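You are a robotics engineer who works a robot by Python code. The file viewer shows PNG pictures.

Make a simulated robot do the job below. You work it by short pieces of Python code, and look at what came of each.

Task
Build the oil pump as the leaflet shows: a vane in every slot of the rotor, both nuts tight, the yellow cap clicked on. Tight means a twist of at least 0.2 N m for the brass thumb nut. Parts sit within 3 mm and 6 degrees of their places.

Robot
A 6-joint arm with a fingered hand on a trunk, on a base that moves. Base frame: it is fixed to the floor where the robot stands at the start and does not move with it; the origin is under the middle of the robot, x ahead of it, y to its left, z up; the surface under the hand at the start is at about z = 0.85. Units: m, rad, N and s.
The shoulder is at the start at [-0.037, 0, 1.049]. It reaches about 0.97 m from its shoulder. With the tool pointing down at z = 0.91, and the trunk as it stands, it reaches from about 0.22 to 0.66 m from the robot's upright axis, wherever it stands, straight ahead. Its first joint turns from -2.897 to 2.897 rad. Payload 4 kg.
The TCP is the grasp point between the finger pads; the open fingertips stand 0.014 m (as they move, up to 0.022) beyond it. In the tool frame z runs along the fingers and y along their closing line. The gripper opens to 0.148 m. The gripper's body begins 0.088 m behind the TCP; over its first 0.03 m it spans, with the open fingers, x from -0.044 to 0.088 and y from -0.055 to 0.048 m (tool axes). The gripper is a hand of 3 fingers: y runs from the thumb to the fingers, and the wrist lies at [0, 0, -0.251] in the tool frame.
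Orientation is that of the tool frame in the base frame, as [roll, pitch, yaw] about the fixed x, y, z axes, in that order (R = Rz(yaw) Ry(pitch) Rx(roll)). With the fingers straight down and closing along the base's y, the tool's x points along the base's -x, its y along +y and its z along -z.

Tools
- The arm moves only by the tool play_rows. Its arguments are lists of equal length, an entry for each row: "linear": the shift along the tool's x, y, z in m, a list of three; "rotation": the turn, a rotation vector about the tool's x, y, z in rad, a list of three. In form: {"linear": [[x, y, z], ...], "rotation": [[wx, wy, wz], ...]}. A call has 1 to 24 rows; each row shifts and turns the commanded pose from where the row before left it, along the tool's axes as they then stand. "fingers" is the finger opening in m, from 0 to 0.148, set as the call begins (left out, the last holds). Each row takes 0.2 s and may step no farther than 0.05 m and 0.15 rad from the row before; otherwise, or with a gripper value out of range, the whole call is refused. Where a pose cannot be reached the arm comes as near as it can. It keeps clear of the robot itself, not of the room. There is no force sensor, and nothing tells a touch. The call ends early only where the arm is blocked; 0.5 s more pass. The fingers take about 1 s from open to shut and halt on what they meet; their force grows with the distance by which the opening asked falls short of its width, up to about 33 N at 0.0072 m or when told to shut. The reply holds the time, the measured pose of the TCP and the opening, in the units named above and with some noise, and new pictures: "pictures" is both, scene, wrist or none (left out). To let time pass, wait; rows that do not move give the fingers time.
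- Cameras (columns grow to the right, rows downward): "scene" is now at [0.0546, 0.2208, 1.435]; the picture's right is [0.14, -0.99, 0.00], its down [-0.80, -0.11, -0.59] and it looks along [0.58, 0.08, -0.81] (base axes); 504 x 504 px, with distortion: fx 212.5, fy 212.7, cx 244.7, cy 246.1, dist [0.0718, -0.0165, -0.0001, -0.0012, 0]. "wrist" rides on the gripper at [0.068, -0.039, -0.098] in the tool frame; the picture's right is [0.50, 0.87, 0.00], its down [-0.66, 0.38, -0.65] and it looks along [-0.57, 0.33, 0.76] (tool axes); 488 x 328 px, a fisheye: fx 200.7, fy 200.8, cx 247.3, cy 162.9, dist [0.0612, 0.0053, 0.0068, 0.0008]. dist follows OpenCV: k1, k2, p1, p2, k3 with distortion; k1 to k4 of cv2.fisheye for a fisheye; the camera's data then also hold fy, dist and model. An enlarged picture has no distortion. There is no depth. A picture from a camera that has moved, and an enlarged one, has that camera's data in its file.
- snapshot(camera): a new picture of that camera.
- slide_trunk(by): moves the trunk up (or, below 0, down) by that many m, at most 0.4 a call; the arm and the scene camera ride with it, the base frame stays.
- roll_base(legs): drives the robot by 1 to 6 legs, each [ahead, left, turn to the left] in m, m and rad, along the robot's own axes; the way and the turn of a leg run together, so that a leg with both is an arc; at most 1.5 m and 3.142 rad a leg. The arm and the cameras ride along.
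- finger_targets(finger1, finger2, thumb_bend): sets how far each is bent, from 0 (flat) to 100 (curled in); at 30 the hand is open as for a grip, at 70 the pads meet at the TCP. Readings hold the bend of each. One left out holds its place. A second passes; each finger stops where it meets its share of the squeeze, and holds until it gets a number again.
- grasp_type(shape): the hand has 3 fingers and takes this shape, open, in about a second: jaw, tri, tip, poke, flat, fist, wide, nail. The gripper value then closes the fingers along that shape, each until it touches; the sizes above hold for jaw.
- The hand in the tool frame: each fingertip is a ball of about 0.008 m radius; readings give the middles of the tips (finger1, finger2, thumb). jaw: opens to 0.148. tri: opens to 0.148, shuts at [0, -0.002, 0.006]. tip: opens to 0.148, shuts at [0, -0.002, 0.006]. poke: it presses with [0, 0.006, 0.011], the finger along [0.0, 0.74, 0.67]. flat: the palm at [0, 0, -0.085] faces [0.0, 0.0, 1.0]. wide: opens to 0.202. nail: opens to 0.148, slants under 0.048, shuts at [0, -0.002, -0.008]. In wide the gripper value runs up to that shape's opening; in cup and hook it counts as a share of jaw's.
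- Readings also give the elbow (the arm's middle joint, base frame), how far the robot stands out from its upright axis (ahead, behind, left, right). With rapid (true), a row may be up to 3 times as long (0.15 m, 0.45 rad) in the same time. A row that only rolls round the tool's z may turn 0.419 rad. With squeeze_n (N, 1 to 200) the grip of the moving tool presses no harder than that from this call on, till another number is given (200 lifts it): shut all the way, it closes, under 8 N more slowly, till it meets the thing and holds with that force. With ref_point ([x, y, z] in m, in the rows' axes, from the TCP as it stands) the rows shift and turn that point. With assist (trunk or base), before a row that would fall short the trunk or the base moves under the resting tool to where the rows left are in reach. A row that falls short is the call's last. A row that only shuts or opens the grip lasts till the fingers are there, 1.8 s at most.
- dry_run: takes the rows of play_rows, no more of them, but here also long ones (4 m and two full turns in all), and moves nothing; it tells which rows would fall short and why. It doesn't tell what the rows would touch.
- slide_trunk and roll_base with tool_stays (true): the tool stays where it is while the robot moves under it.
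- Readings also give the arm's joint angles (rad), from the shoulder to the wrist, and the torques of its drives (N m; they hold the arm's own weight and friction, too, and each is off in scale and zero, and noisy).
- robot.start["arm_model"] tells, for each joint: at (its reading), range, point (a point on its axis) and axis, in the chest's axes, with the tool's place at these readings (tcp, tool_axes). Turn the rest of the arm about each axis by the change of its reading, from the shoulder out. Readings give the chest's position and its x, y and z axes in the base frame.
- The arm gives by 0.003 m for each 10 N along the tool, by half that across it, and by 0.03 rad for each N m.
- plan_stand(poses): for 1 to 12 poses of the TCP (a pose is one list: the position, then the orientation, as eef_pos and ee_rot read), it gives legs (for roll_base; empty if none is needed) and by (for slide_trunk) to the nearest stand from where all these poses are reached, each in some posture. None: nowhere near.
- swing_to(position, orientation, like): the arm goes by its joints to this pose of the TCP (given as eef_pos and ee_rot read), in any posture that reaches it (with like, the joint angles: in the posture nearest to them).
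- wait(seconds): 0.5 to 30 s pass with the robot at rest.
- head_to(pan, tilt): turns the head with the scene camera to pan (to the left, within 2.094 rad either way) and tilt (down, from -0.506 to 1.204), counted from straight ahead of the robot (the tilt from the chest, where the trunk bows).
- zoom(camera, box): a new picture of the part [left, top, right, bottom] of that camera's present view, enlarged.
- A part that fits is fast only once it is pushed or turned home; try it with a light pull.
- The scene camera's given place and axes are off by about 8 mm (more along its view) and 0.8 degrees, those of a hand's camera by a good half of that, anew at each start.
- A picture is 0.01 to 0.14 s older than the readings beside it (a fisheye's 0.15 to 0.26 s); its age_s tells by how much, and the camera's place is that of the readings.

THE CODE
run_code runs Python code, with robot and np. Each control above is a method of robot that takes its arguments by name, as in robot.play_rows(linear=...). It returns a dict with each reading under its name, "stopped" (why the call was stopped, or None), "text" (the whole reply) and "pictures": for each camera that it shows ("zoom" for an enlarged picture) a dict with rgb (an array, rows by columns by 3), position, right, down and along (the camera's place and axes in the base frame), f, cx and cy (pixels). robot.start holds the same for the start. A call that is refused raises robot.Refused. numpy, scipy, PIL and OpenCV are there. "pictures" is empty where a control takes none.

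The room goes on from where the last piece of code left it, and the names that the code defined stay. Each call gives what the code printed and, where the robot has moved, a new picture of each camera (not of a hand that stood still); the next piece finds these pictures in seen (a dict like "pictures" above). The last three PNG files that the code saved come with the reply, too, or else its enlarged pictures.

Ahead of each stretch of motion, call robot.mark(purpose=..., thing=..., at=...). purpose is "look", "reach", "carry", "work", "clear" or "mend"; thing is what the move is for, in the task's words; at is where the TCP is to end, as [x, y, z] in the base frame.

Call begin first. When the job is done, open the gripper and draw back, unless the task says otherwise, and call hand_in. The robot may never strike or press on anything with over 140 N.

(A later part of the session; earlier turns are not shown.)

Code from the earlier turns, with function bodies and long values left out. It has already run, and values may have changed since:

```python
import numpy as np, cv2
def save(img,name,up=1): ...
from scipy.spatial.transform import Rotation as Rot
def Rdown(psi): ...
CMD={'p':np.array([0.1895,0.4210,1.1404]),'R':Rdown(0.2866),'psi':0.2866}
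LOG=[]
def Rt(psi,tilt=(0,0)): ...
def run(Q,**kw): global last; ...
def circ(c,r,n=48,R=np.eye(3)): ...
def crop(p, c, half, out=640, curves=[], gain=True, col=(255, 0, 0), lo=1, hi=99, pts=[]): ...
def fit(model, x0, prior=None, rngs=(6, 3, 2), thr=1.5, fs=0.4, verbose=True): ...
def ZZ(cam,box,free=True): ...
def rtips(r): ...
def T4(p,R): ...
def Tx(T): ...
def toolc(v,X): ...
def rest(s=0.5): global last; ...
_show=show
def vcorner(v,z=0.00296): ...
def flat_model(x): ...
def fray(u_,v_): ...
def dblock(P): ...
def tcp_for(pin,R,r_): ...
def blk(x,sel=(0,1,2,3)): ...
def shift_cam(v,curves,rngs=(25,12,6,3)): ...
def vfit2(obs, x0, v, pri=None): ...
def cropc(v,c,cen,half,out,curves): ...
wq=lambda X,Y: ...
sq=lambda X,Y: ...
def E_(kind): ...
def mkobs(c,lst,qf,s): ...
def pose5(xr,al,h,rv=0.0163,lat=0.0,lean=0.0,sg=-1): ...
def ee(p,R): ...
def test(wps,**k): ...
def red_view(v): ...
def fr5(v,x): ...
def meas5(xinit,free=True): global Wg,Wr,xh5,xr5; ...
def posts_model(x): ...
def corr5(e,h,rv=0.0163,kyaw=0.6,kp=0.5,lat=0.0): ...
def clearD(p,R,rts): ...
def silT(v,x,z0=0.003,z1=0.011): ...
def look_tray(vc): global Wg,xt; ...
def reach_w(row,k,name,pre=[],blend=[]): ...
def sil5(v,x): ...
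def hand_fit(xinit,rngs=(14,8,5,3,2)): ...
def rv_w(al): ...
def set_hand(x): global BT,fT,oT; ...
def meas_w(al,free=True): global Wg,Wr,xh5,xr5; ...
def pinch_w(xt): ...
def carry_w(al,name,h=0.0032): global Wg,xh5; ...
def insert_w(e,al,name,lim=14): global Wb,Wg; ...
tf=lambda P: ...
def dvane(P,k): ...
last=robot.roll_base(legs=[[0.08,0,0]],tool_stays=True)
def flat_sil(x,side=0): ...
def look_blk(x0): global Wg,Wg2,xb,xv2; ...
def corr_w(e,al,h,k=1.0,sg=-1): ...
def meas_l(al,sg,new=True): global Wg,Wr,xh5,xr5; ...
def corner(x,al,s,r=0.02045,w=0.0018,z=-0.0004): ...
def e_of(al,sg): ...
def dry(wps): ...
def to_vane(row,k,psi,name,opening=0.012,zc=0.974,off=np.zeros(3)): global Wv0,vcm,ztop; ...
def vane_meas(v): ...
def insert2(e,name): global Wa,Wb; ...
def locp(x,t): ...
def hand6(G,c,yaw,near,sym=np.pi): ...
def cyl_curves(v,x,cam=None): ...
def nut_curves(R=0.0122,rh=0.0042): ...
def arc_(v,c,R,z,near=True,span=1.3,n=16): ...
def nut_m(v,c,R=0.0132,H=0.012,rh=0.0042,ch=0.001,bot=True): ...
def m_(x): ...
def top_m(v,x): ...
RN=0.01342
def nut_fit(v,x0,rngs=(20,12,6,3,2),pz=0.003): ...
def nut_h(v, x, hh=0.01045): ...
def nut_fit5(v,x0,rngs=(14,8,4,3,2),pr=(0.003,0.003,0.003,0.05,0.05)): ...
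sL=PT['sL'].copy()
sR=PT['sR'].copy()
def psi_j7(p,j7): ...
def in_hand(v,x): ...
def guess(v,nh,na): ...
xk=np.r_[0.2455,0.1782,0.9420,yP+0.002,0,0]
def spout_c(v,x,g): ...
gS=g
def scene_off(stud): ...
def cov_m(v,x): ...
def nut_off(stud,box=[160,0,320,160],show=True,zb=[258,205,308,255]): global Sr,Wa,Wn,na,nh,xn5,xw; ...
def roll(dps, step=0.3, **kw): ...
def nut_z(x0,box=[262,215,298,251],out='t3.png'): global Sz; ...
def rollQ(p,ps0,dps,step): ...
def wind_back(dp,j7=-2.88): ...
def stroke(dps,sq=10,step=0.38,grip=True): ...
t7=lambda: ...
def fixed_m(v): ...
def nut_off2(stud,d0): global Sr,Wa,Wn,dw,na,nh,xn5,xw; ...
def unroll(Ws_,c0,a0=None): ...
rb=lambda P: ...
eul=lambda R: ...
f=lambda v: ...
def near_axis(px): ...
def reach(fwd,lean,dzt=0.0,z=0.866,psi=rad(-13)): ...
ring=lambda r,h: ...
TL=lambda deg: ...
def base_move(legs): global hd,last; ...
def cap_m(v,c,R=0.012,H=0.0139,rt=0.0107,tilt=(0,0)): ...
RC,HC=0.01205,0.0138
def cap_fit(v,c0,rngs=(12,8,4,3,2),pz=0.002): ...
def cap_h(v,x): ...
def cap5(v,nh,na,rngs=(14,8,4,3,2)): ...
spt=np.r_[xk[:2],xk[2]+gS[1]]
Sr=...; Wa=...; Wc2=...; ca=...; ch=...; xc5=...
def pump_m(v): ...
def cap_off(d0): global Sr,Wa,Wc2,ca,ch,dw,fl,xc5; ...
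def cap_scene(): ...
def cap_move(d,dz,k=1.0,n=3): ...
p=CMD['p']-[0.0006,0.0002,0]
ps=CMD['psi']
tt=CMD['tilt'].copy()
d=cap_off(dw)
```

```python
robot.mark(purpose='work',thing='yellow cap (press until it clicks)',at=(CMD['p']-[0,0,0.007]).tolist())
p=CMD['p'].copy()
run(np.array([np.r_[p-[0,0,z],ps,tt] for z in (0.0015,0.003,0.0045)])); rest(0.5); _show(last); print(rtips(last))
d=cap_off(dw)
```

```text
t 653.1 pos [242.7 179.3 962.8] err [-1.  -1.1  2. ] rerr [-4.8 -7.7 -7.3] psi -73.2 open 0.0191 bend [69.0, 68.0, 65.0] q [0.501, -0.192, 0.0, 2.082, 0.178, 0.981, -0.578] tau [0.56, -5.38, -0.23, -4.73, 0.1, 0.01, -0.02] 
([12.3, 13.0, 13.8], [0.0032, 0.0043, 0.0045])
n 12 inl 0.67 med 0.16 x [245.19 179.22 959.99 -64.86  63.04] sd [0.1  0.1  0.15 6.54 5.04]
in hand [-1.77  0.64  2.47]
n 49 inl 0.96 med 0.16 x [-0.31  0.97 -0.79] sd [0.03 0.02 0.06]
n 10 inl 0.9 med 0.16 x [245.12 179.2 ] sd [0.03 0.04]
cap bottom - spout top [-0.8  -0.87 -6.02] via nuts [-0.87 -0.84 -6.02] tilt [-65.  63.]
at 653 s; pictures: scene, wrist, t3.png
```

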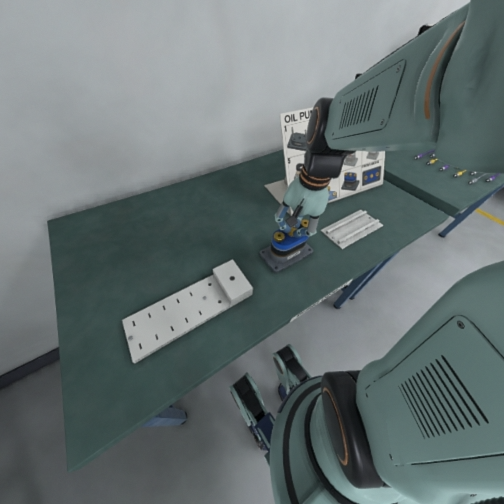

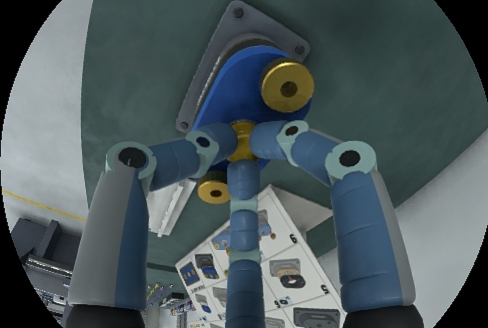

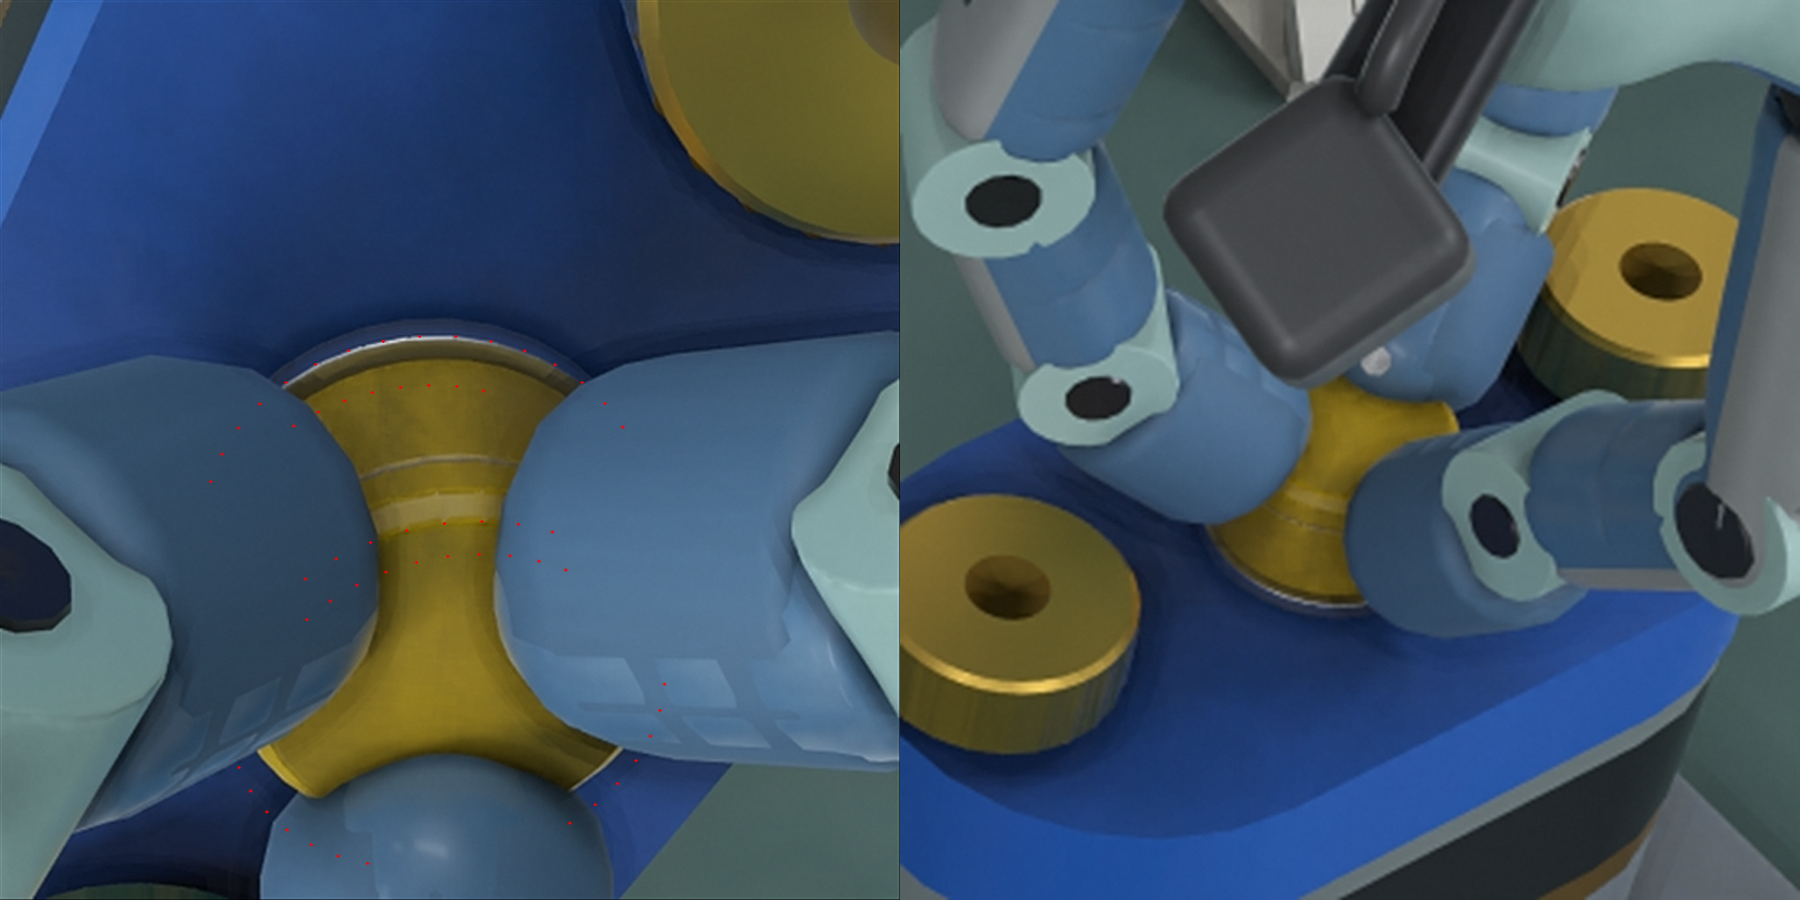

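```python
Wa=ZZ('wrist',[195,75,305,185]); Sr=ZZ('scene',[275,212,311,248])
save(np.hstack([cv2.resize(Wa['rgb'],(900,900),interpolation=cv2.INTER_CUBIC),cv2.resize(Sr['rgb'],(900,900),interpolation=cv2.INTER_CUBIC)]),'t3.png')
for c,r in LOG[-8:]: print((c['p']*1e3).round(1), r['eef_pos'], r['opening'], r['fingertips'], r['joint torques'])
```

```text
[633.9 466.  868.5] [0.6369, 0.466, 0.8682] 0.0376 [[0.0227, 0.0135, 0.0057], [-0.0236, 0.0128, 0.0058], [0.0006, -0.0258, 0.0066]] [0.01, -23.81, -0.24, -7.26, 0.15, -0.09, 0.02]
[633.9 466.  866.5] [0.6371, 0.4662, 0.8683] 0.0369 [[0.0227, 0.0135, 0.0057], [-0.0236, 0.0128, 0.0058], [0.0006, -0.0258, 0.0066]] [-0.45, -21.35, -0.25, -6.66, 0.19, -0.18, 0.04]
[633.9 466.  866.5] [0.6382, 0.4649, 0.8651] 0.0242 [[0.0143, 0.0097, 0.0051], [-0.0152, 0.0084, 0.005], [0.0001, -0.0176, 0.0041]] [0.14, -23.5, -0.29, -7.05, 0.1, -0.19, 0.03]
[595.5 454.6 921.5] [0.5988, 0.4543, 0.9208] 0.0242 [[0.0146, 0.008, 0.0045], [-0.0152, 0.0084, 0.005], [0.0001, -0.0176, 0.0041]] [-0.22, -21.18, -0.27, -7.63, 0.1, 0.02, 0.04]
[244.7 178.2 972.2] [0.2439, 0.176, 0.9715] 0.0221 [[0.0146, 0.008, 0.0045], [-0.0152, 0.0084, 0.005], [0.0001, -0.0176, 0.0041]] [0.86, -7.97, -0.29, -7.32, 0.13, -0.04, 0.02]
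[244.3 180.6 972.8] [0.2448, 0.1782, 0.9707] 0.0221 [[0.0146, 0.008, 0.0045], [-0.0152, 0.0084, 0.005], [0.0001, -0.0176, 0.0041]] [0.69, -7.84, -0.26, -7.47, 0.15, 0.04, 0.03]
[243.7 180.4 965.3] [0.243, 0.1788, 0.965] 0.0219 [[0.0134, 0.0068, 0.0039], [-0.014, 0.0069, 0.005], [0.0003, -0.0167, 0.0043]] [0.46, -7.81, -0.27, -6.42, 0.23, 0.05, 0.01]
[243.7 180.4 960.8] [0.2425, 0.1793, 0.9625] 0.0198 [[0.0117, 0.0057, 0.0033], [-0.0125, 0.0057, 0.0034], [-0.0001, -0.013, 0.0044]] [0.77, -5.39, -0.33, -4.67, 0.18, -0.22, -0.04]
at 653 s; pictures: t3.png
```

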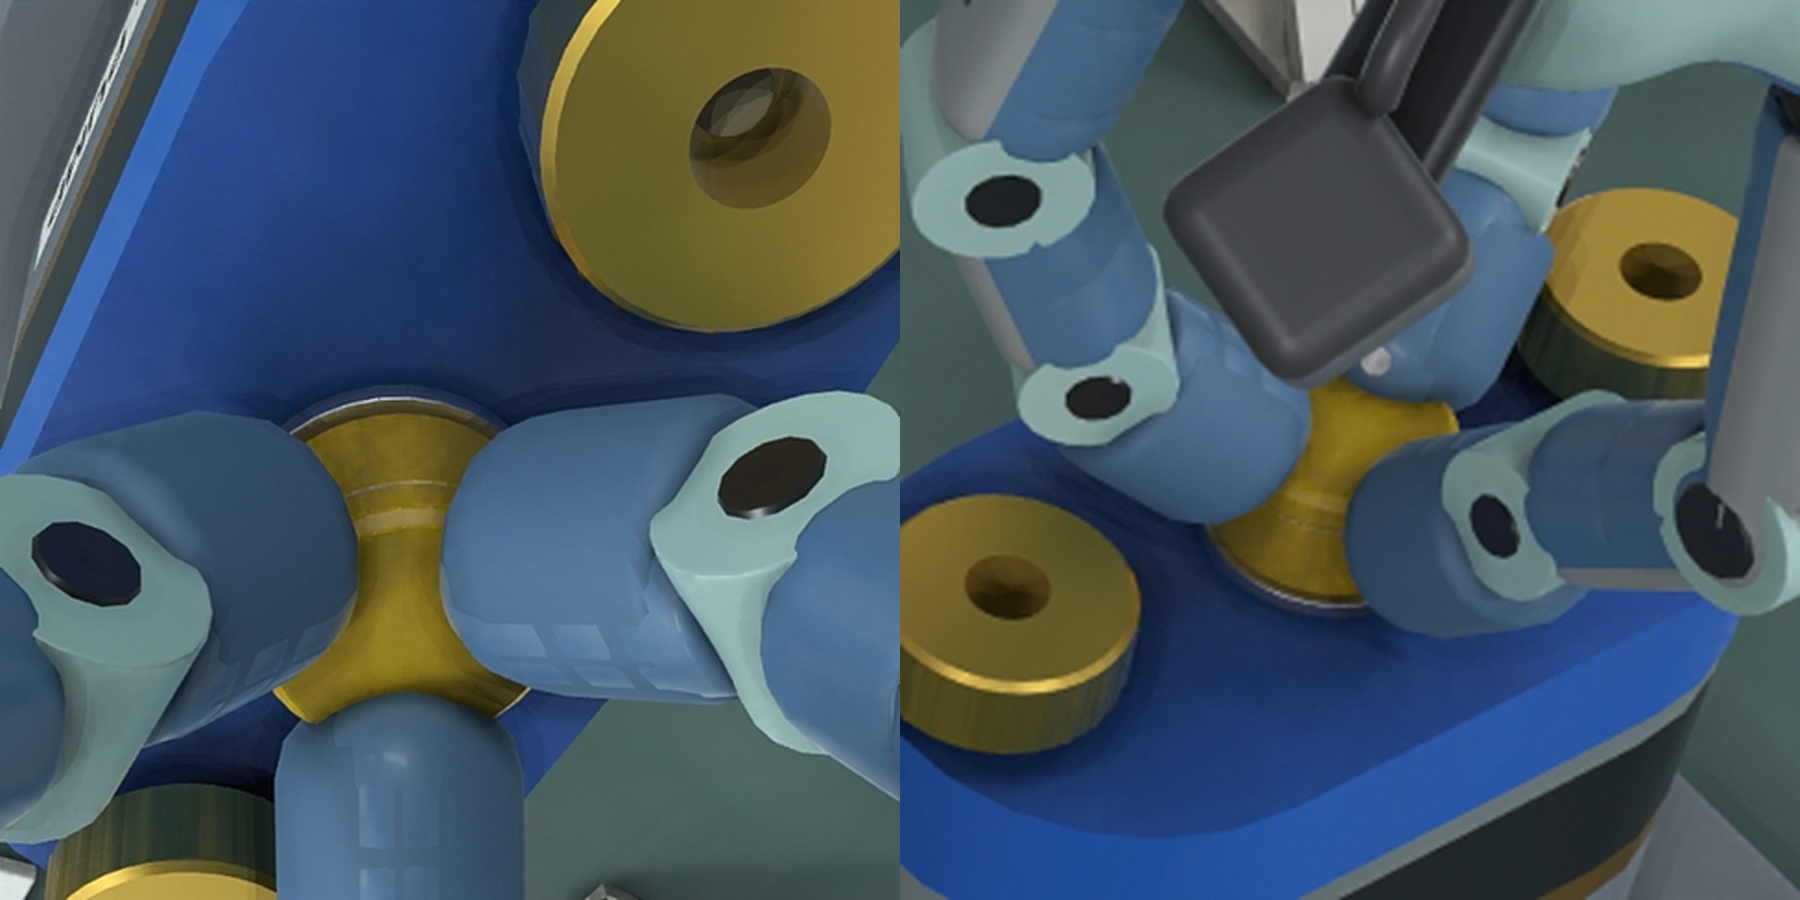

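```python
robot.mark(purpose='work',thing='yellow cap (press until it clicks)',at=[0.2440,0.1803,0.955])
p0=CMD['p'].copy()
Q=np.array([np.r_[p0+np.array([0.0003,-0.0001,-0.006])*s,ps,tt] for s in (0.25,0.5,0.75,1,1)])
r=run(Q); print(r['fingertips'],rtips(r))
Wb=ZZ('wrist',[195,75,305,185],False); Sb=ZZ('scene',[275,212,311,248])
save(np.hstack([cv2.resize(Wb['rgb'],(900,900),interpolation=cv2.INTER_CUBIC),cv2.resize(Sb['rgb'],(900,900),interpolation=cv2.INTER_CUBIC)]),'t3.png')
```

```text
[[0.0126, 0.0065, 0.0046], [-0.0151, 0.0061, 0.0046], [-0.0003, -0.0151, 0.0042]] ([14.2, 16.3, 15.1], [0.0046, 0.0046, 0.0042])
at 655 s; pictures: scene, wrist, t3.png
```

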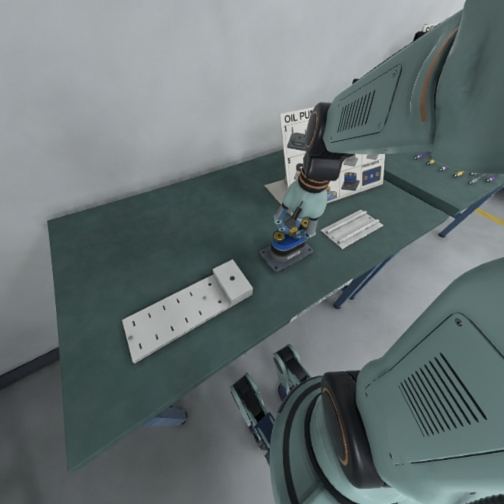

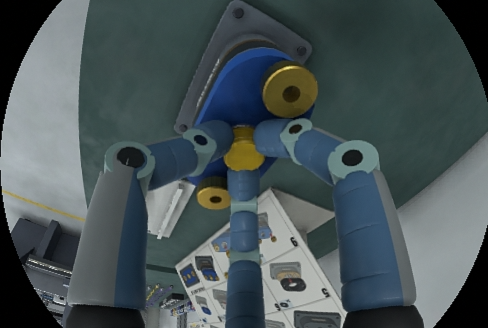

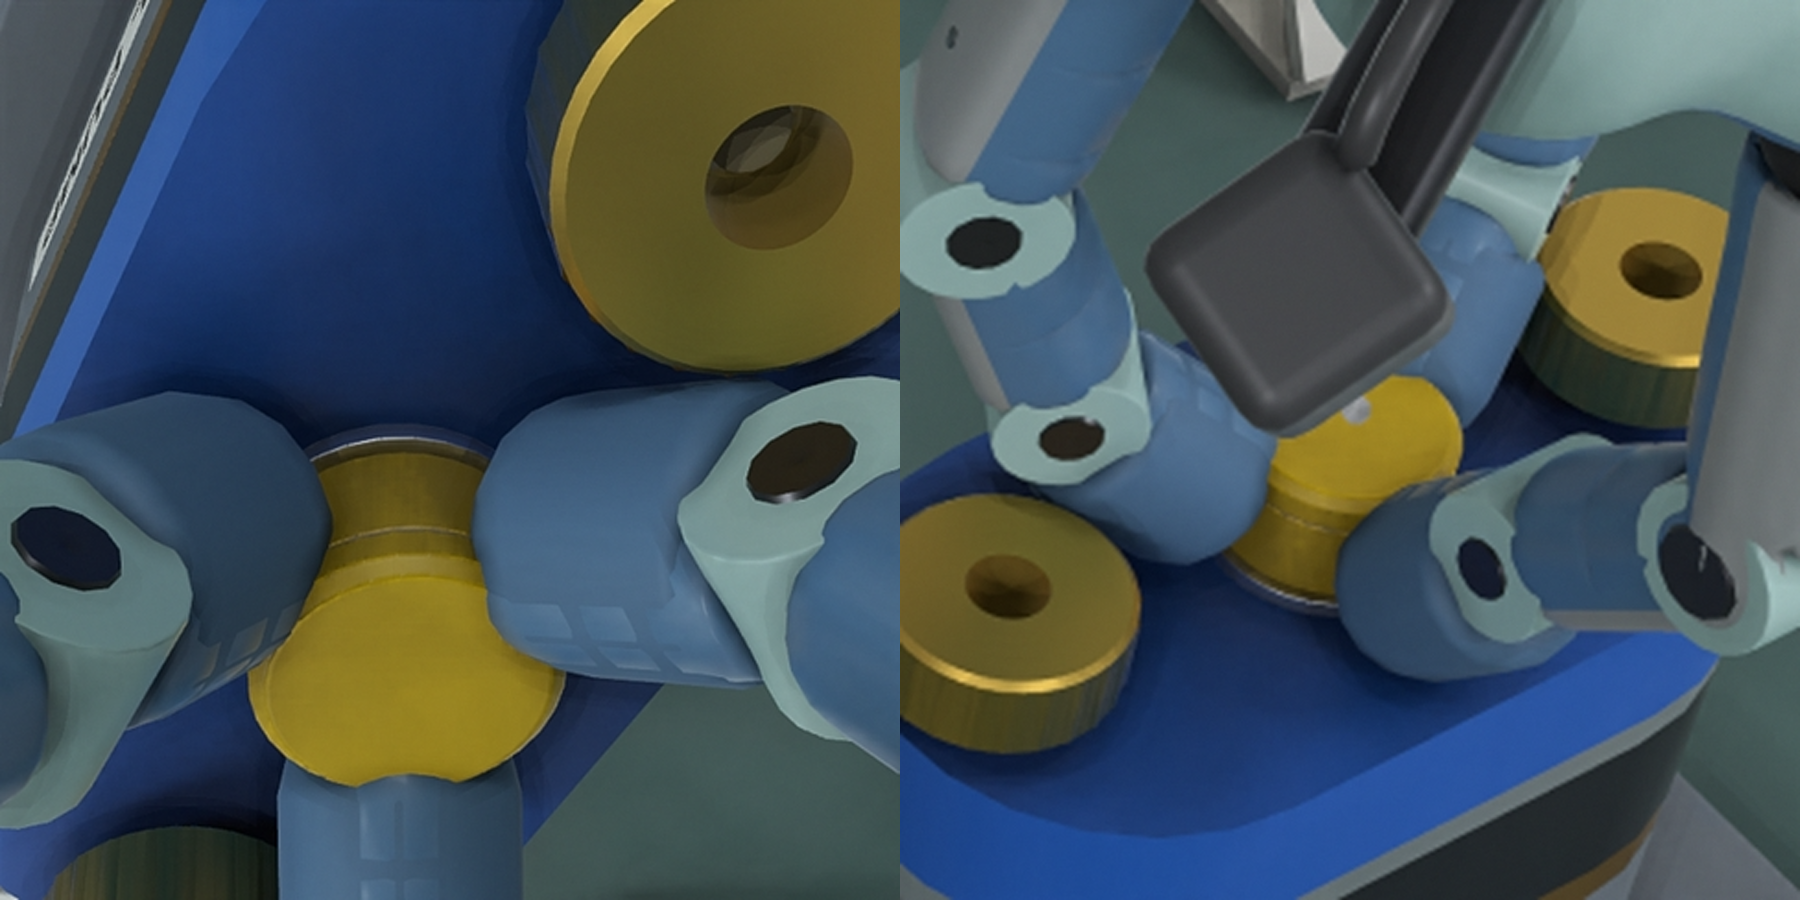

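```python
_show(last)
print(gS,HC)
```

```text
t 654.6 pos [243.  178.6 958. ] err [-1.  -1.7  3.2] rerr [-5.3 -5.7 -7.3] psi -73.2 open 0.0199 bend [68.0, 66.0, 65.0] q [0.497, -0.187, 0.0, 2.093, 0.176, 0.965, -0.576] tau [0.6, -4.62, -0.27, -3.73, 0.12, 0.01, -0.03] 
[0.006  0.0111 0.0131 0.0018] 0.0138
at 655 s; pictures: none, as the robot has not moved
```

```python
Wa=ZZ('wrist',[170,45,330,205],False)
dw,E=fit(lambda x:[(Wa,c+x,0) for c in pump_m(Wa)],np.zeros(3),prior=[0.004,0.004,0.003],rngs=(16,10,6,4,3,2),thr=3)
dS,E=fit(lambda x:[(Sb,c+x,0) for c in pump_m(Sb)],np.zeros(3),prior=[0.002,0.002,0.0002],rngs=(10,8,5,3,2),thr=3)
def seat(v,d,dz=0):
    c=np.r_[xk[:2],xk[2]+gS[3]]+d
    return [circ(c+[0,0,HC+dz],0.01065,40), arc_(v,c+[0,0,dz],RC,0,True,0.7), arc_(v,c,gS[2],0,True,0.8)]+[k+d for k in pump_m(v)]
a=crop(Wb,(Wb['rgb'].shape[1]*0.45,Wb['rgb'].shape[0]*0.66),Wb['rgb'].shape[0]*0.27,900,curves=seat(Wb,dw),gain=False)[0]
b=crop(Sb,np.r_[xk[:2],0.95]+dS,Sb['rgb'].shape[0]*0.27,900,curves=seat(Sb,dS),gain=False)[0]
save(np.hstack([a,b]),'t3.png')
```

```text
n 55 inl 0.96 med 0.18 x [-0.72 -0.09  0.03] sd [0.03 0.02 0.05]
n 52 inl 0.85 med 0.18 x [-0.23 -0.01  0.36] sd [0.13 0.08 0.15]
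at 655 s; pictures: t3.png
```

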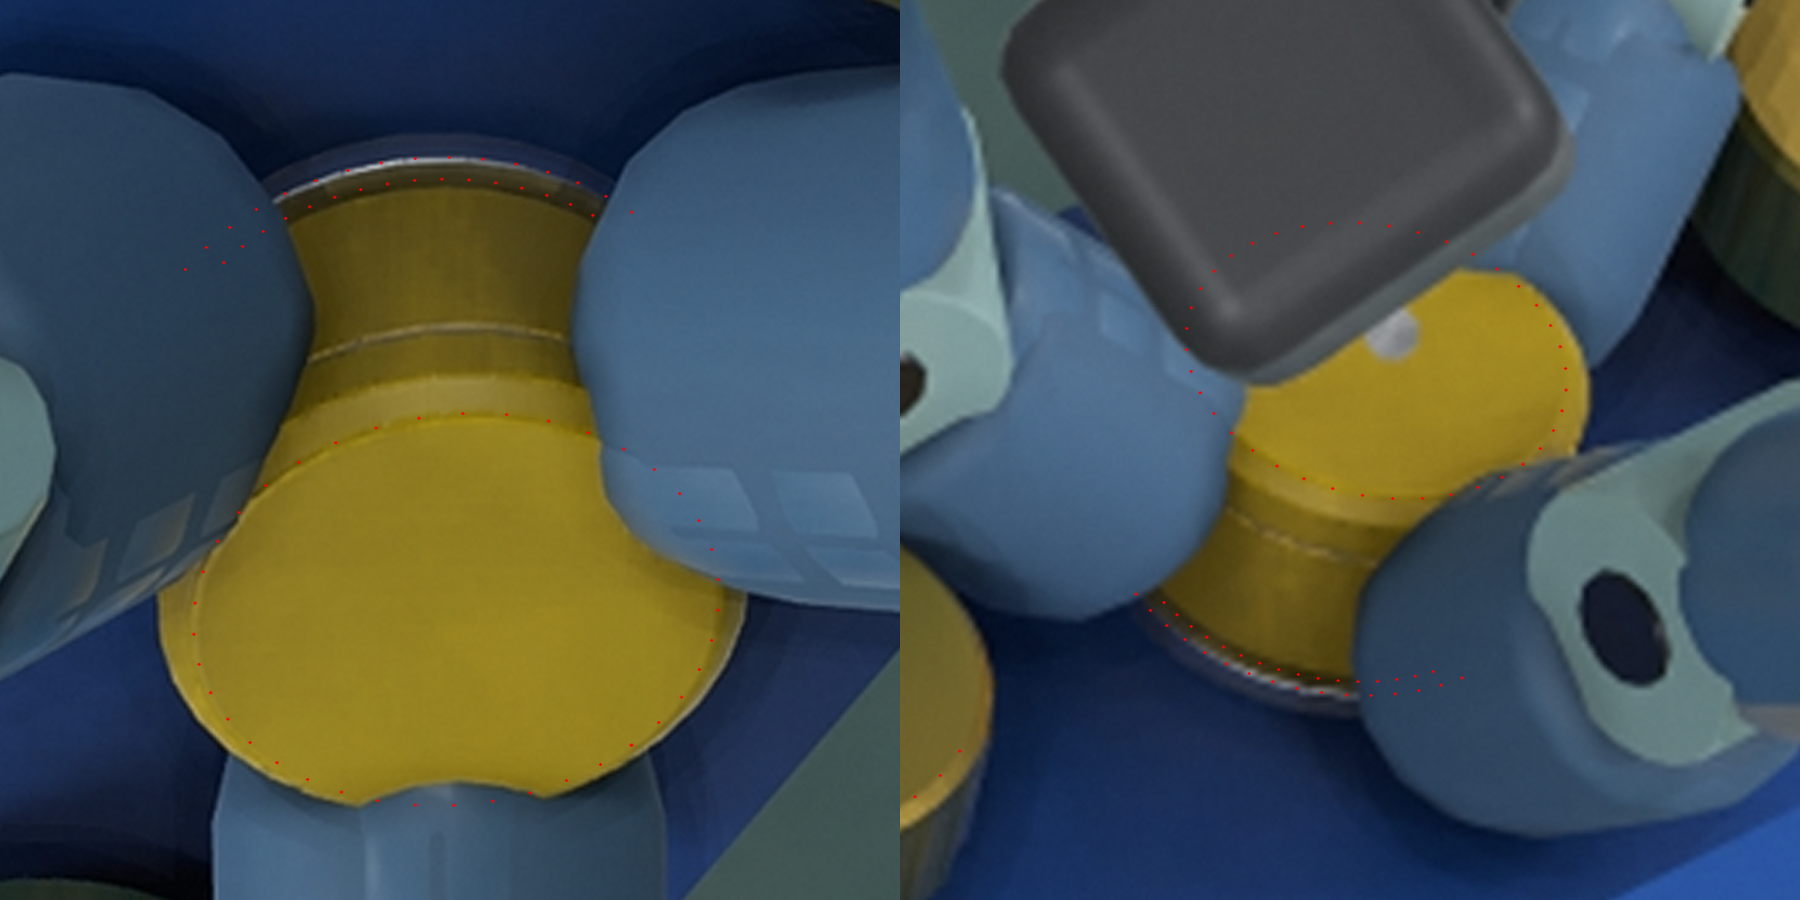

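```python
robot.mark(purpose='work',thing='yellow cap (light pull to check the click)',at=[0.2438,0.1802,0.9605])
p0=CMD['p'].copy(); p1=np.array([0.2438,0.1800,0.9603])
Q=np.array([np.r_[p0+(p1-p0)*s,ps,tt] for s in (0.4,0.75,1,1)])
r=run(Q); _show(r); print(r['fingertips'],rtips(r))
def chk():
    global Wa,Wb,Sb,dw
    Wa=ZZ('wrist',[170,45,330,205],False); Wb=ZZ('wrist',[195,75,305,185],False); Sb=ZZ('scene',[275,212,311,248])
    dw,E=fit(lambda x:[(Wa,c+x,0) for c in pump_m(Wa)],dw,prior=[0.004,0.004,0.003],rngs=(16,10,6,4,3,2),thr=3)
    a=crop(Wb,np.r_[xk[:2],0.952]+dw,Wb['rgb'].shape[0]*0.27,900,curves=seat(Wb,dw),gain=False)[0]
    b=crop(Sb,np.r_[xk[:2],0.95]+dS,Sb['rgb'].shape[0]*0.27,900,curves=seat(Sb,dS),gain=False)[0]
    save(np.hstack([a,b]),'t3.png')
chk()
```

```text
t 655.9 pos [242.9 179.2 963.2] err [-0.9 -0.8  2.9] rerr [-5.3 -5.7 -7.3] psi -73.2 open 0.0178 bend [67.0, 67.0, 65.0] q [0.501, -0.192, 0.0, 2.084, 0.176, 0.979, -0.578] tau [0.88, -6.94, -0.23, -4.86, 0.09, 0.29, -0.01] 
[[0.0131, 0.0065, 0.0053], [-0.0126, 0.0066, 0.0053], [-0.0005, -0.0151, 0.0046]] ([14.6, 14.2, 15.1], [0.0053, 0.0053, 0.0046])
n 37 inl 0.7 med 0.28 x [-1.06  1.94  1.74] sd [0.05 0.04 0.06]
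at 656 s; pictures: scene, wrist, t3.png
```

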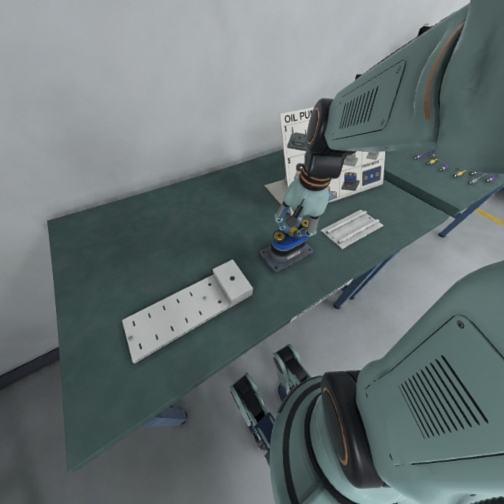

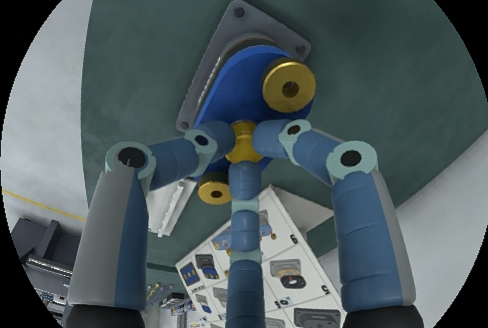

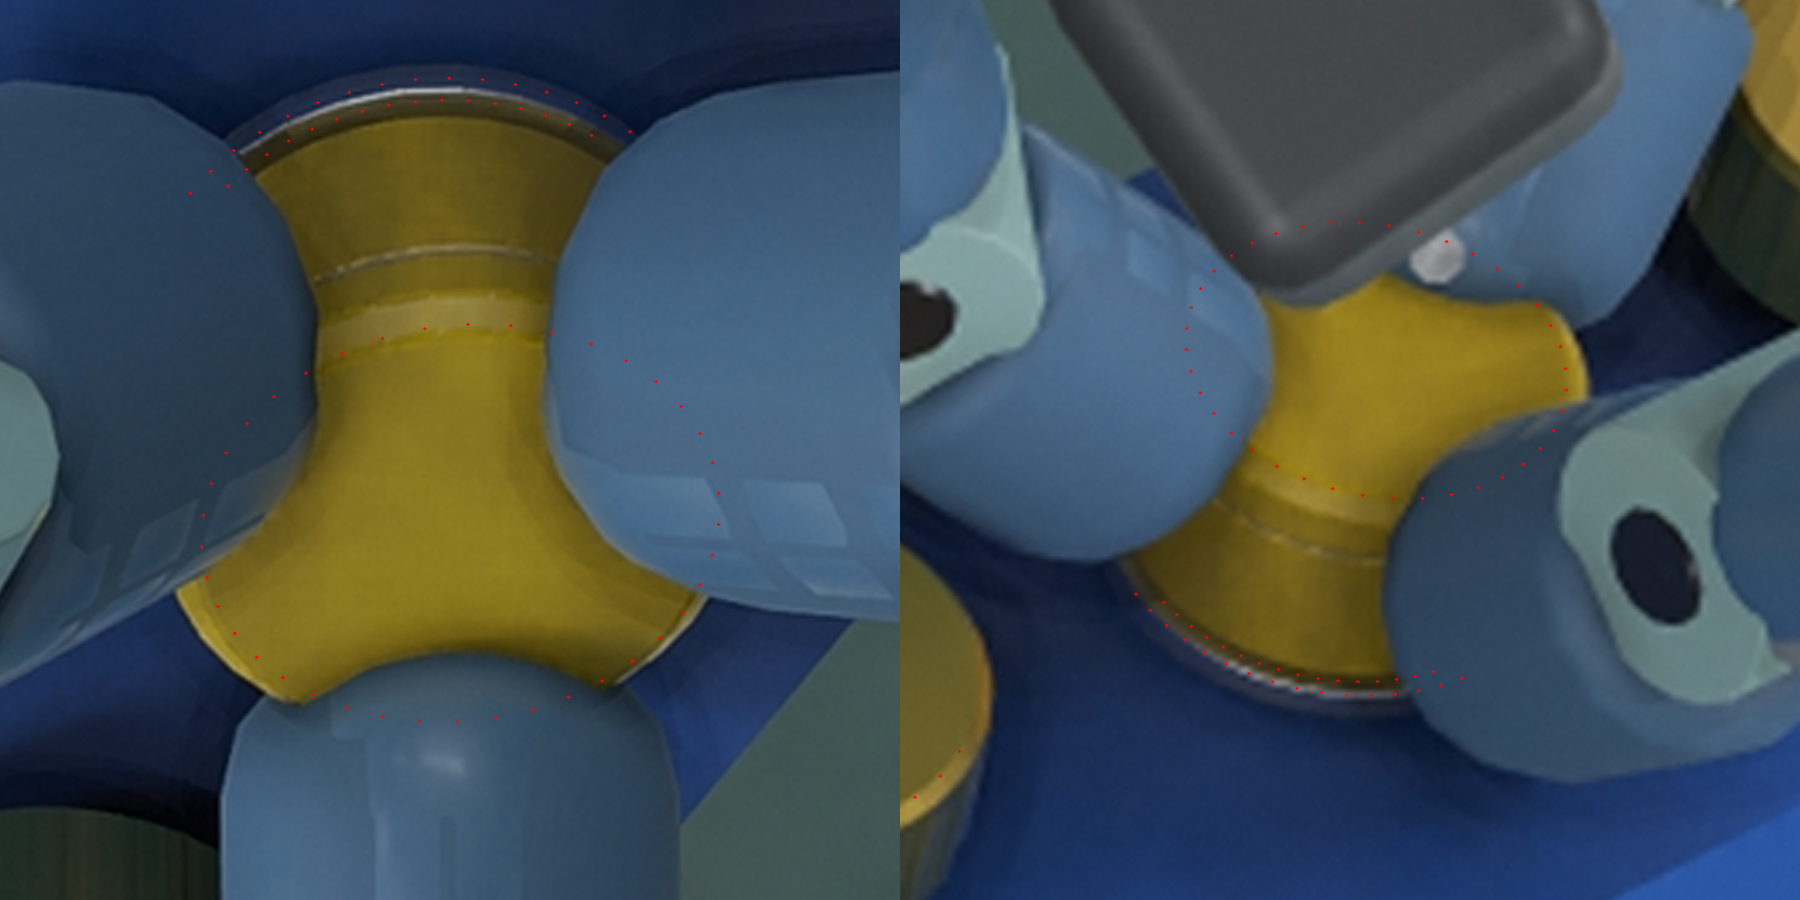

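```python
robot.mark(purpose='reach',thing='yellow cap (take its side for the light pull)',at=[0.2442,0.1798,0.959])
p1=np.array([0.2442,0.1798,0.9588]); p0=CMD['p'].copy()
Q=np.array([np.r_[p0+(p1-p0)*s,ps,tt] for s in (0,0.3,0.7,1)])
r=run(Q,fingers=0.030,squeeze_n=33); _show(r); print(r['fingertips'],rtips(r))
chk()
```

```text
t 657.2 pos [243.7 178.6 960.4] err [-0.5 -1.2  1.6] rerr [ -5.5  -1.6 -10.2] psi -73.2 open 0.0293 bend [62.0, 62.0, 62.0] q [0.499, -0.185, 0.0, 2.086, 0.176, 0.974, -0.578] tau [0.44, -7.23, -0.22, -6.63, 0.12, -0.24, 0.04] 
[[0.0189, 0.01, 0.0055], [-0.0204, 0.0107, 0.0054], [0.0, -0.0228, 0.0057]] ([21.4, 23.0, 22.8], [0.0055, 0.0054, 0.0057])
n 37 inl 0.76 med 0.3 x [-0.45  1.03  1.75] sd [0.05 0.03 0.06]
at 657 s; pictures: scene, wrist, t3.png
```

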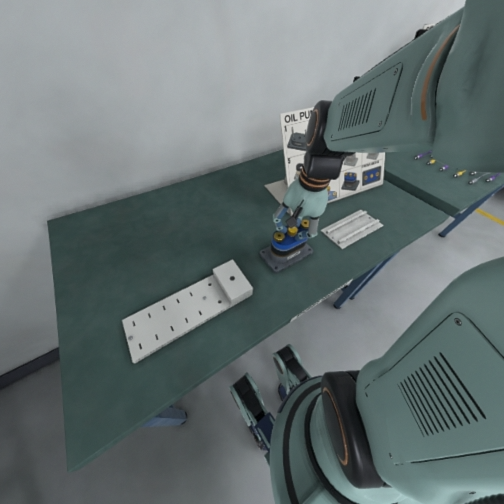

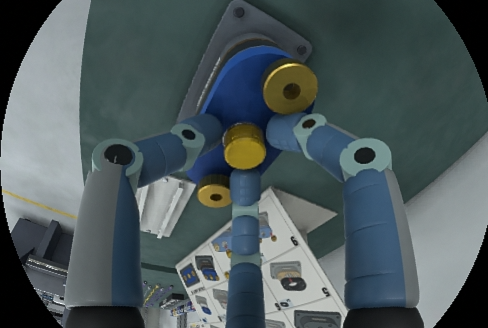

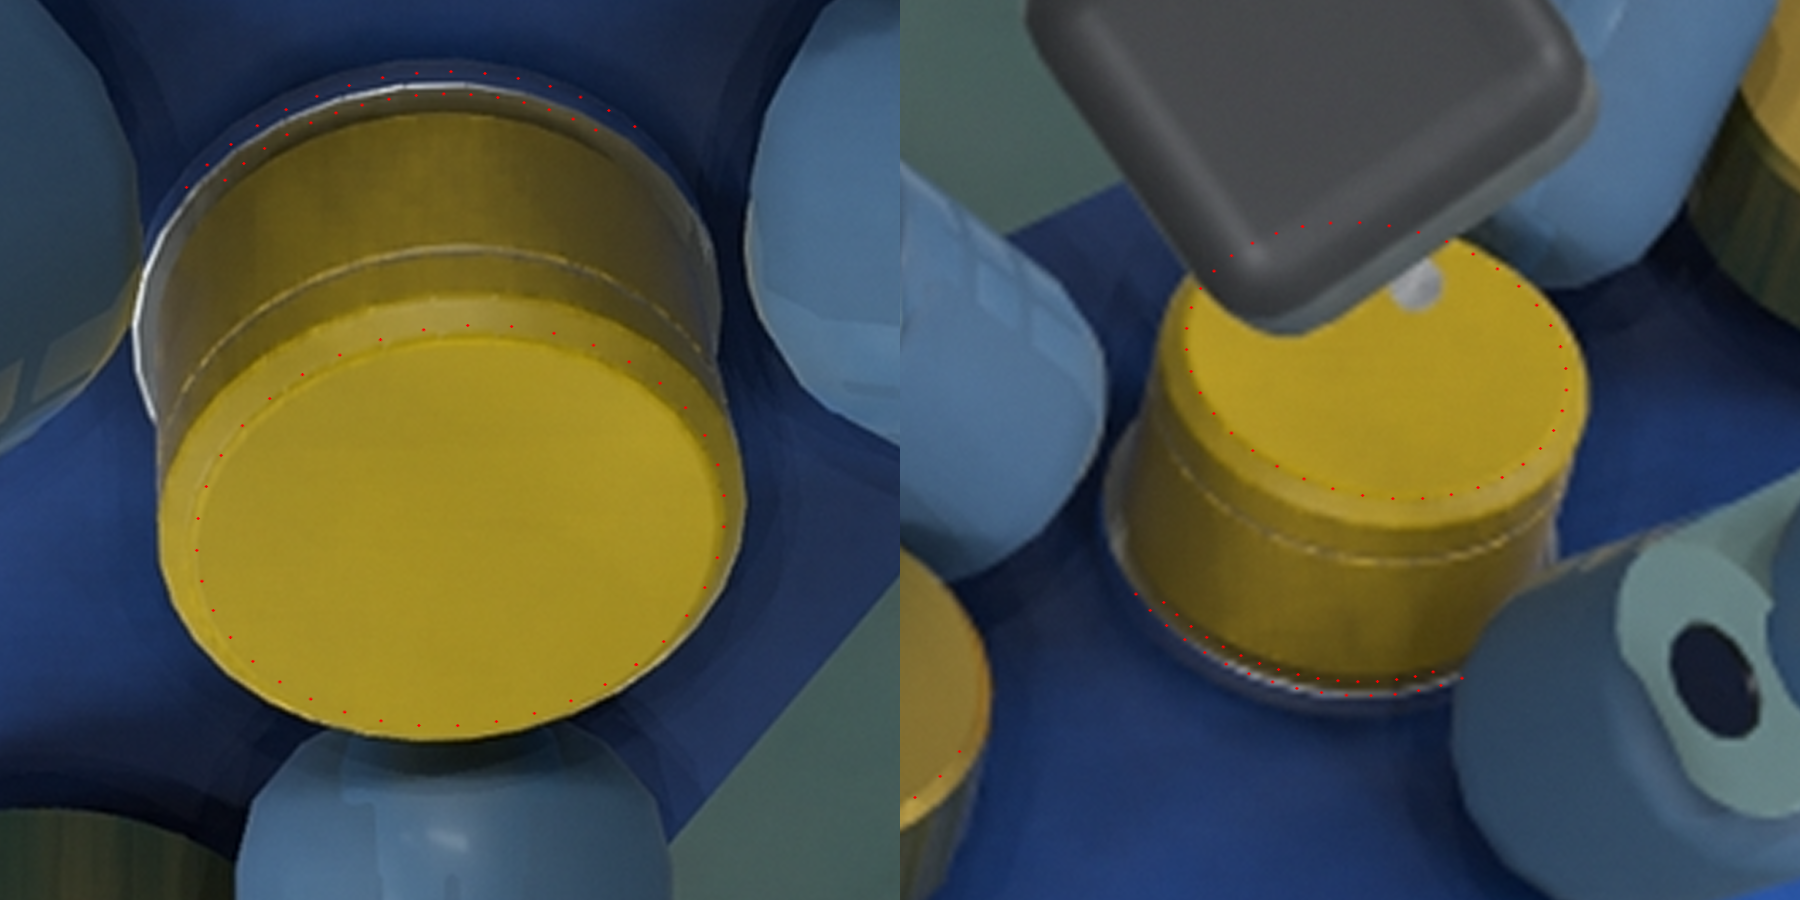

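```python
p1=np.array([0.2445,0.1796,0.9573])
r=run(np.array([np.r_[p1,ps,tt]]*3),fingers=0.0205,squeeze_n=5); _show(r); print(r['fingertips'],rtips(r))
chk()
```

```text
t 658.4 pos [243.7 178.8 958.2] err [-0.8 -0.8  0.9] rerr [ -5.4  -5.7 -11.3] psi -73.2 open 0.024 bend [66.0, 66.0, 64.0] q [0.501, -0.185, 0.0, 2.091, 0.178, 0.967, -0.579] tau [0.32, -5.85, -0.27, -4.96, -0.04, -0.02, 0.03] 
[[0.0142, 0.0074, 0.0039], [-0.0142, 0.0077, 0.004], [0.0005, -0.017, 0.0046]] ([16.0, 16.2, 17.0], [0.0039, 0.004, 0.0046])
n 55 inl 0.98 med 0.19 x [-0.2   0.65  0.11] sd [0.03 0.02 0.05]
at 659 s; pictures: scene, wrist, t3.png
```

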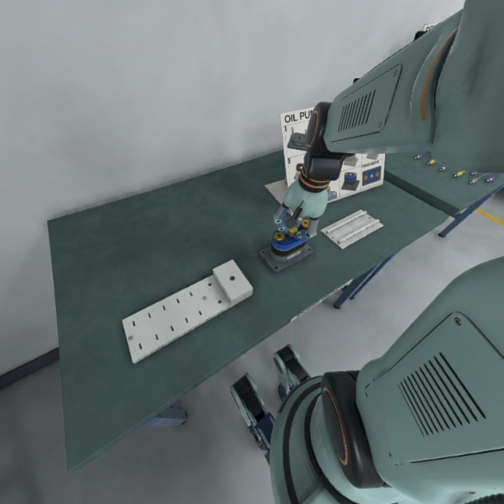

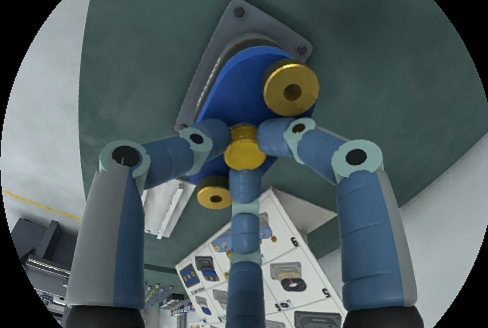

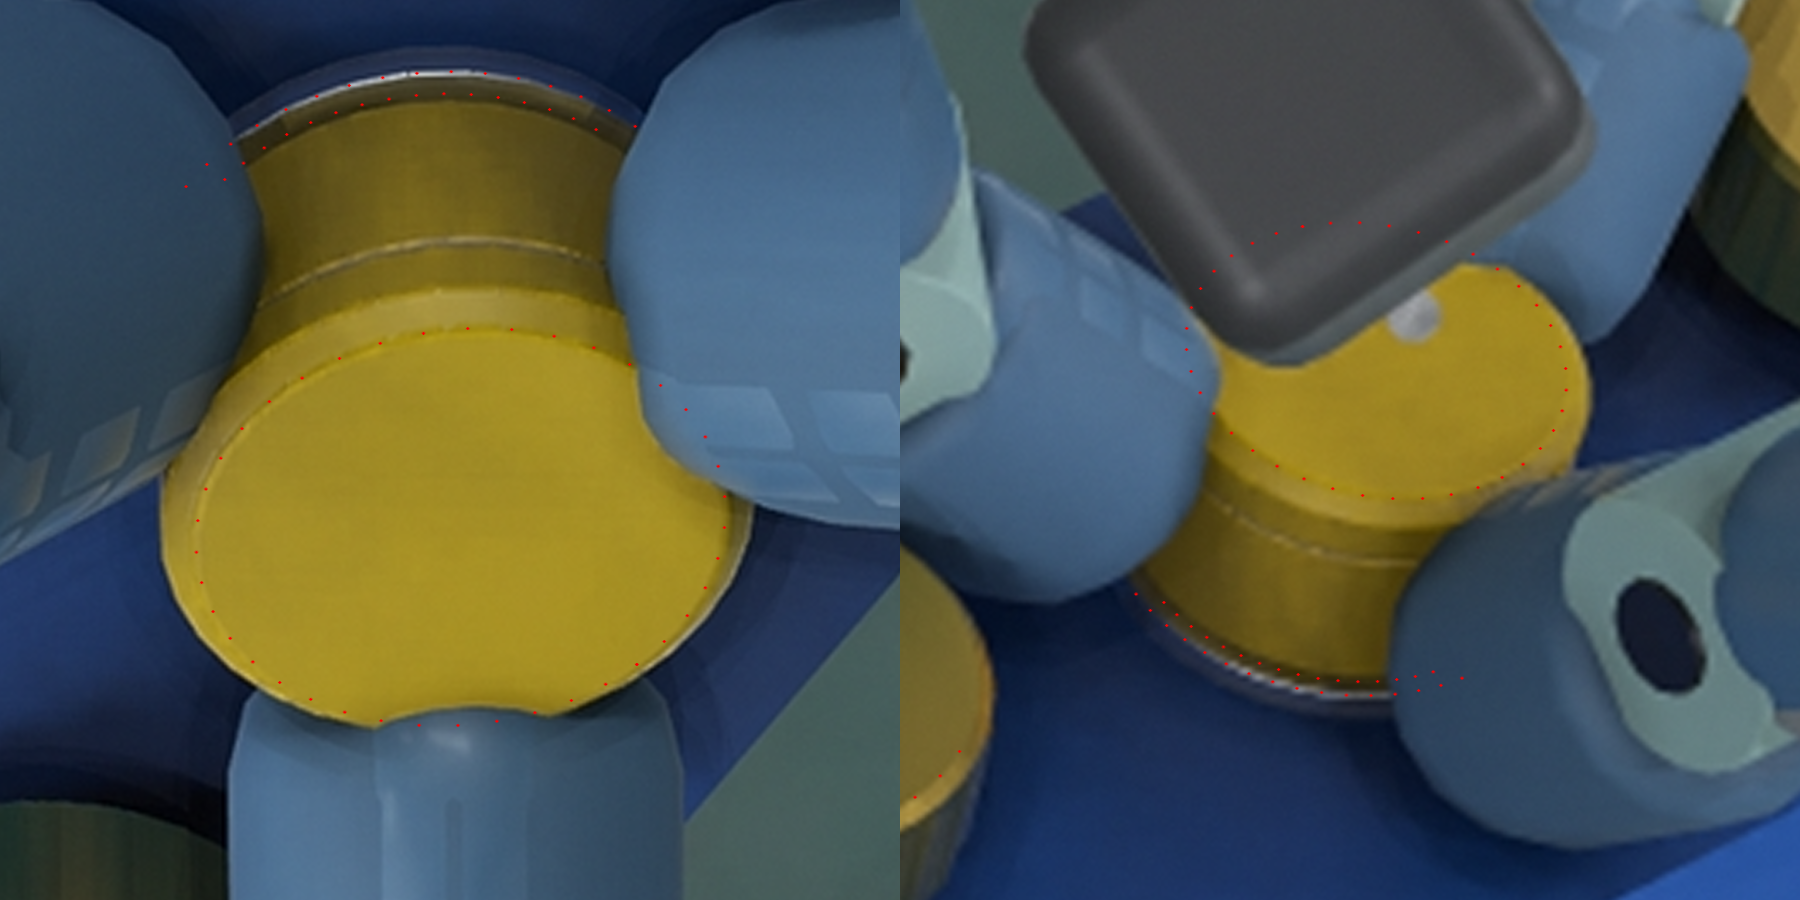

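```python
robot.mark(purpose='work',thing='yellow cap (light pull to check the click)',at=[0.2445,0.1796,0.961])
p0=CMD['p'].copy(); p1=p0+[0,0,0.0035]
r=run(np.array([np.r_[p0+(p1-p0)*s,ps,tt] for s in (0.5,1)])); _show(r); print(r['fingertips'],rtips(r))
chk()
```

```text
t 659.2 pos [244.  178.7 963. ] err [-0.5 -0.9  2.2] rerr [ -5.9  -3.8 -11.2] psi -73.2 open 0.0228 bend [68.0, 68.0, 64.0] q [0.503, -0.188, 0.0, 2.082, 0.176, 0.979, -0.579] tau [0.91, -6.12, -0.22, -5.08, 0.07, 0.01, -0.01] 
[[0.0119, 0.0068, 0.0034], [-0.0135, 0.0069, 0.0026], [0.0009, -0.0151, 0.0041]] ([13.7, 15.2, 15.1], [0.0034, 0.0026, 0.0041])
n 30 inl 0.5 med 0.6 x [-1.15  0.95  2.43] sd [0.05 0.03 0.09]
at 659 s; pictures: scene, wrist, t3.png
```

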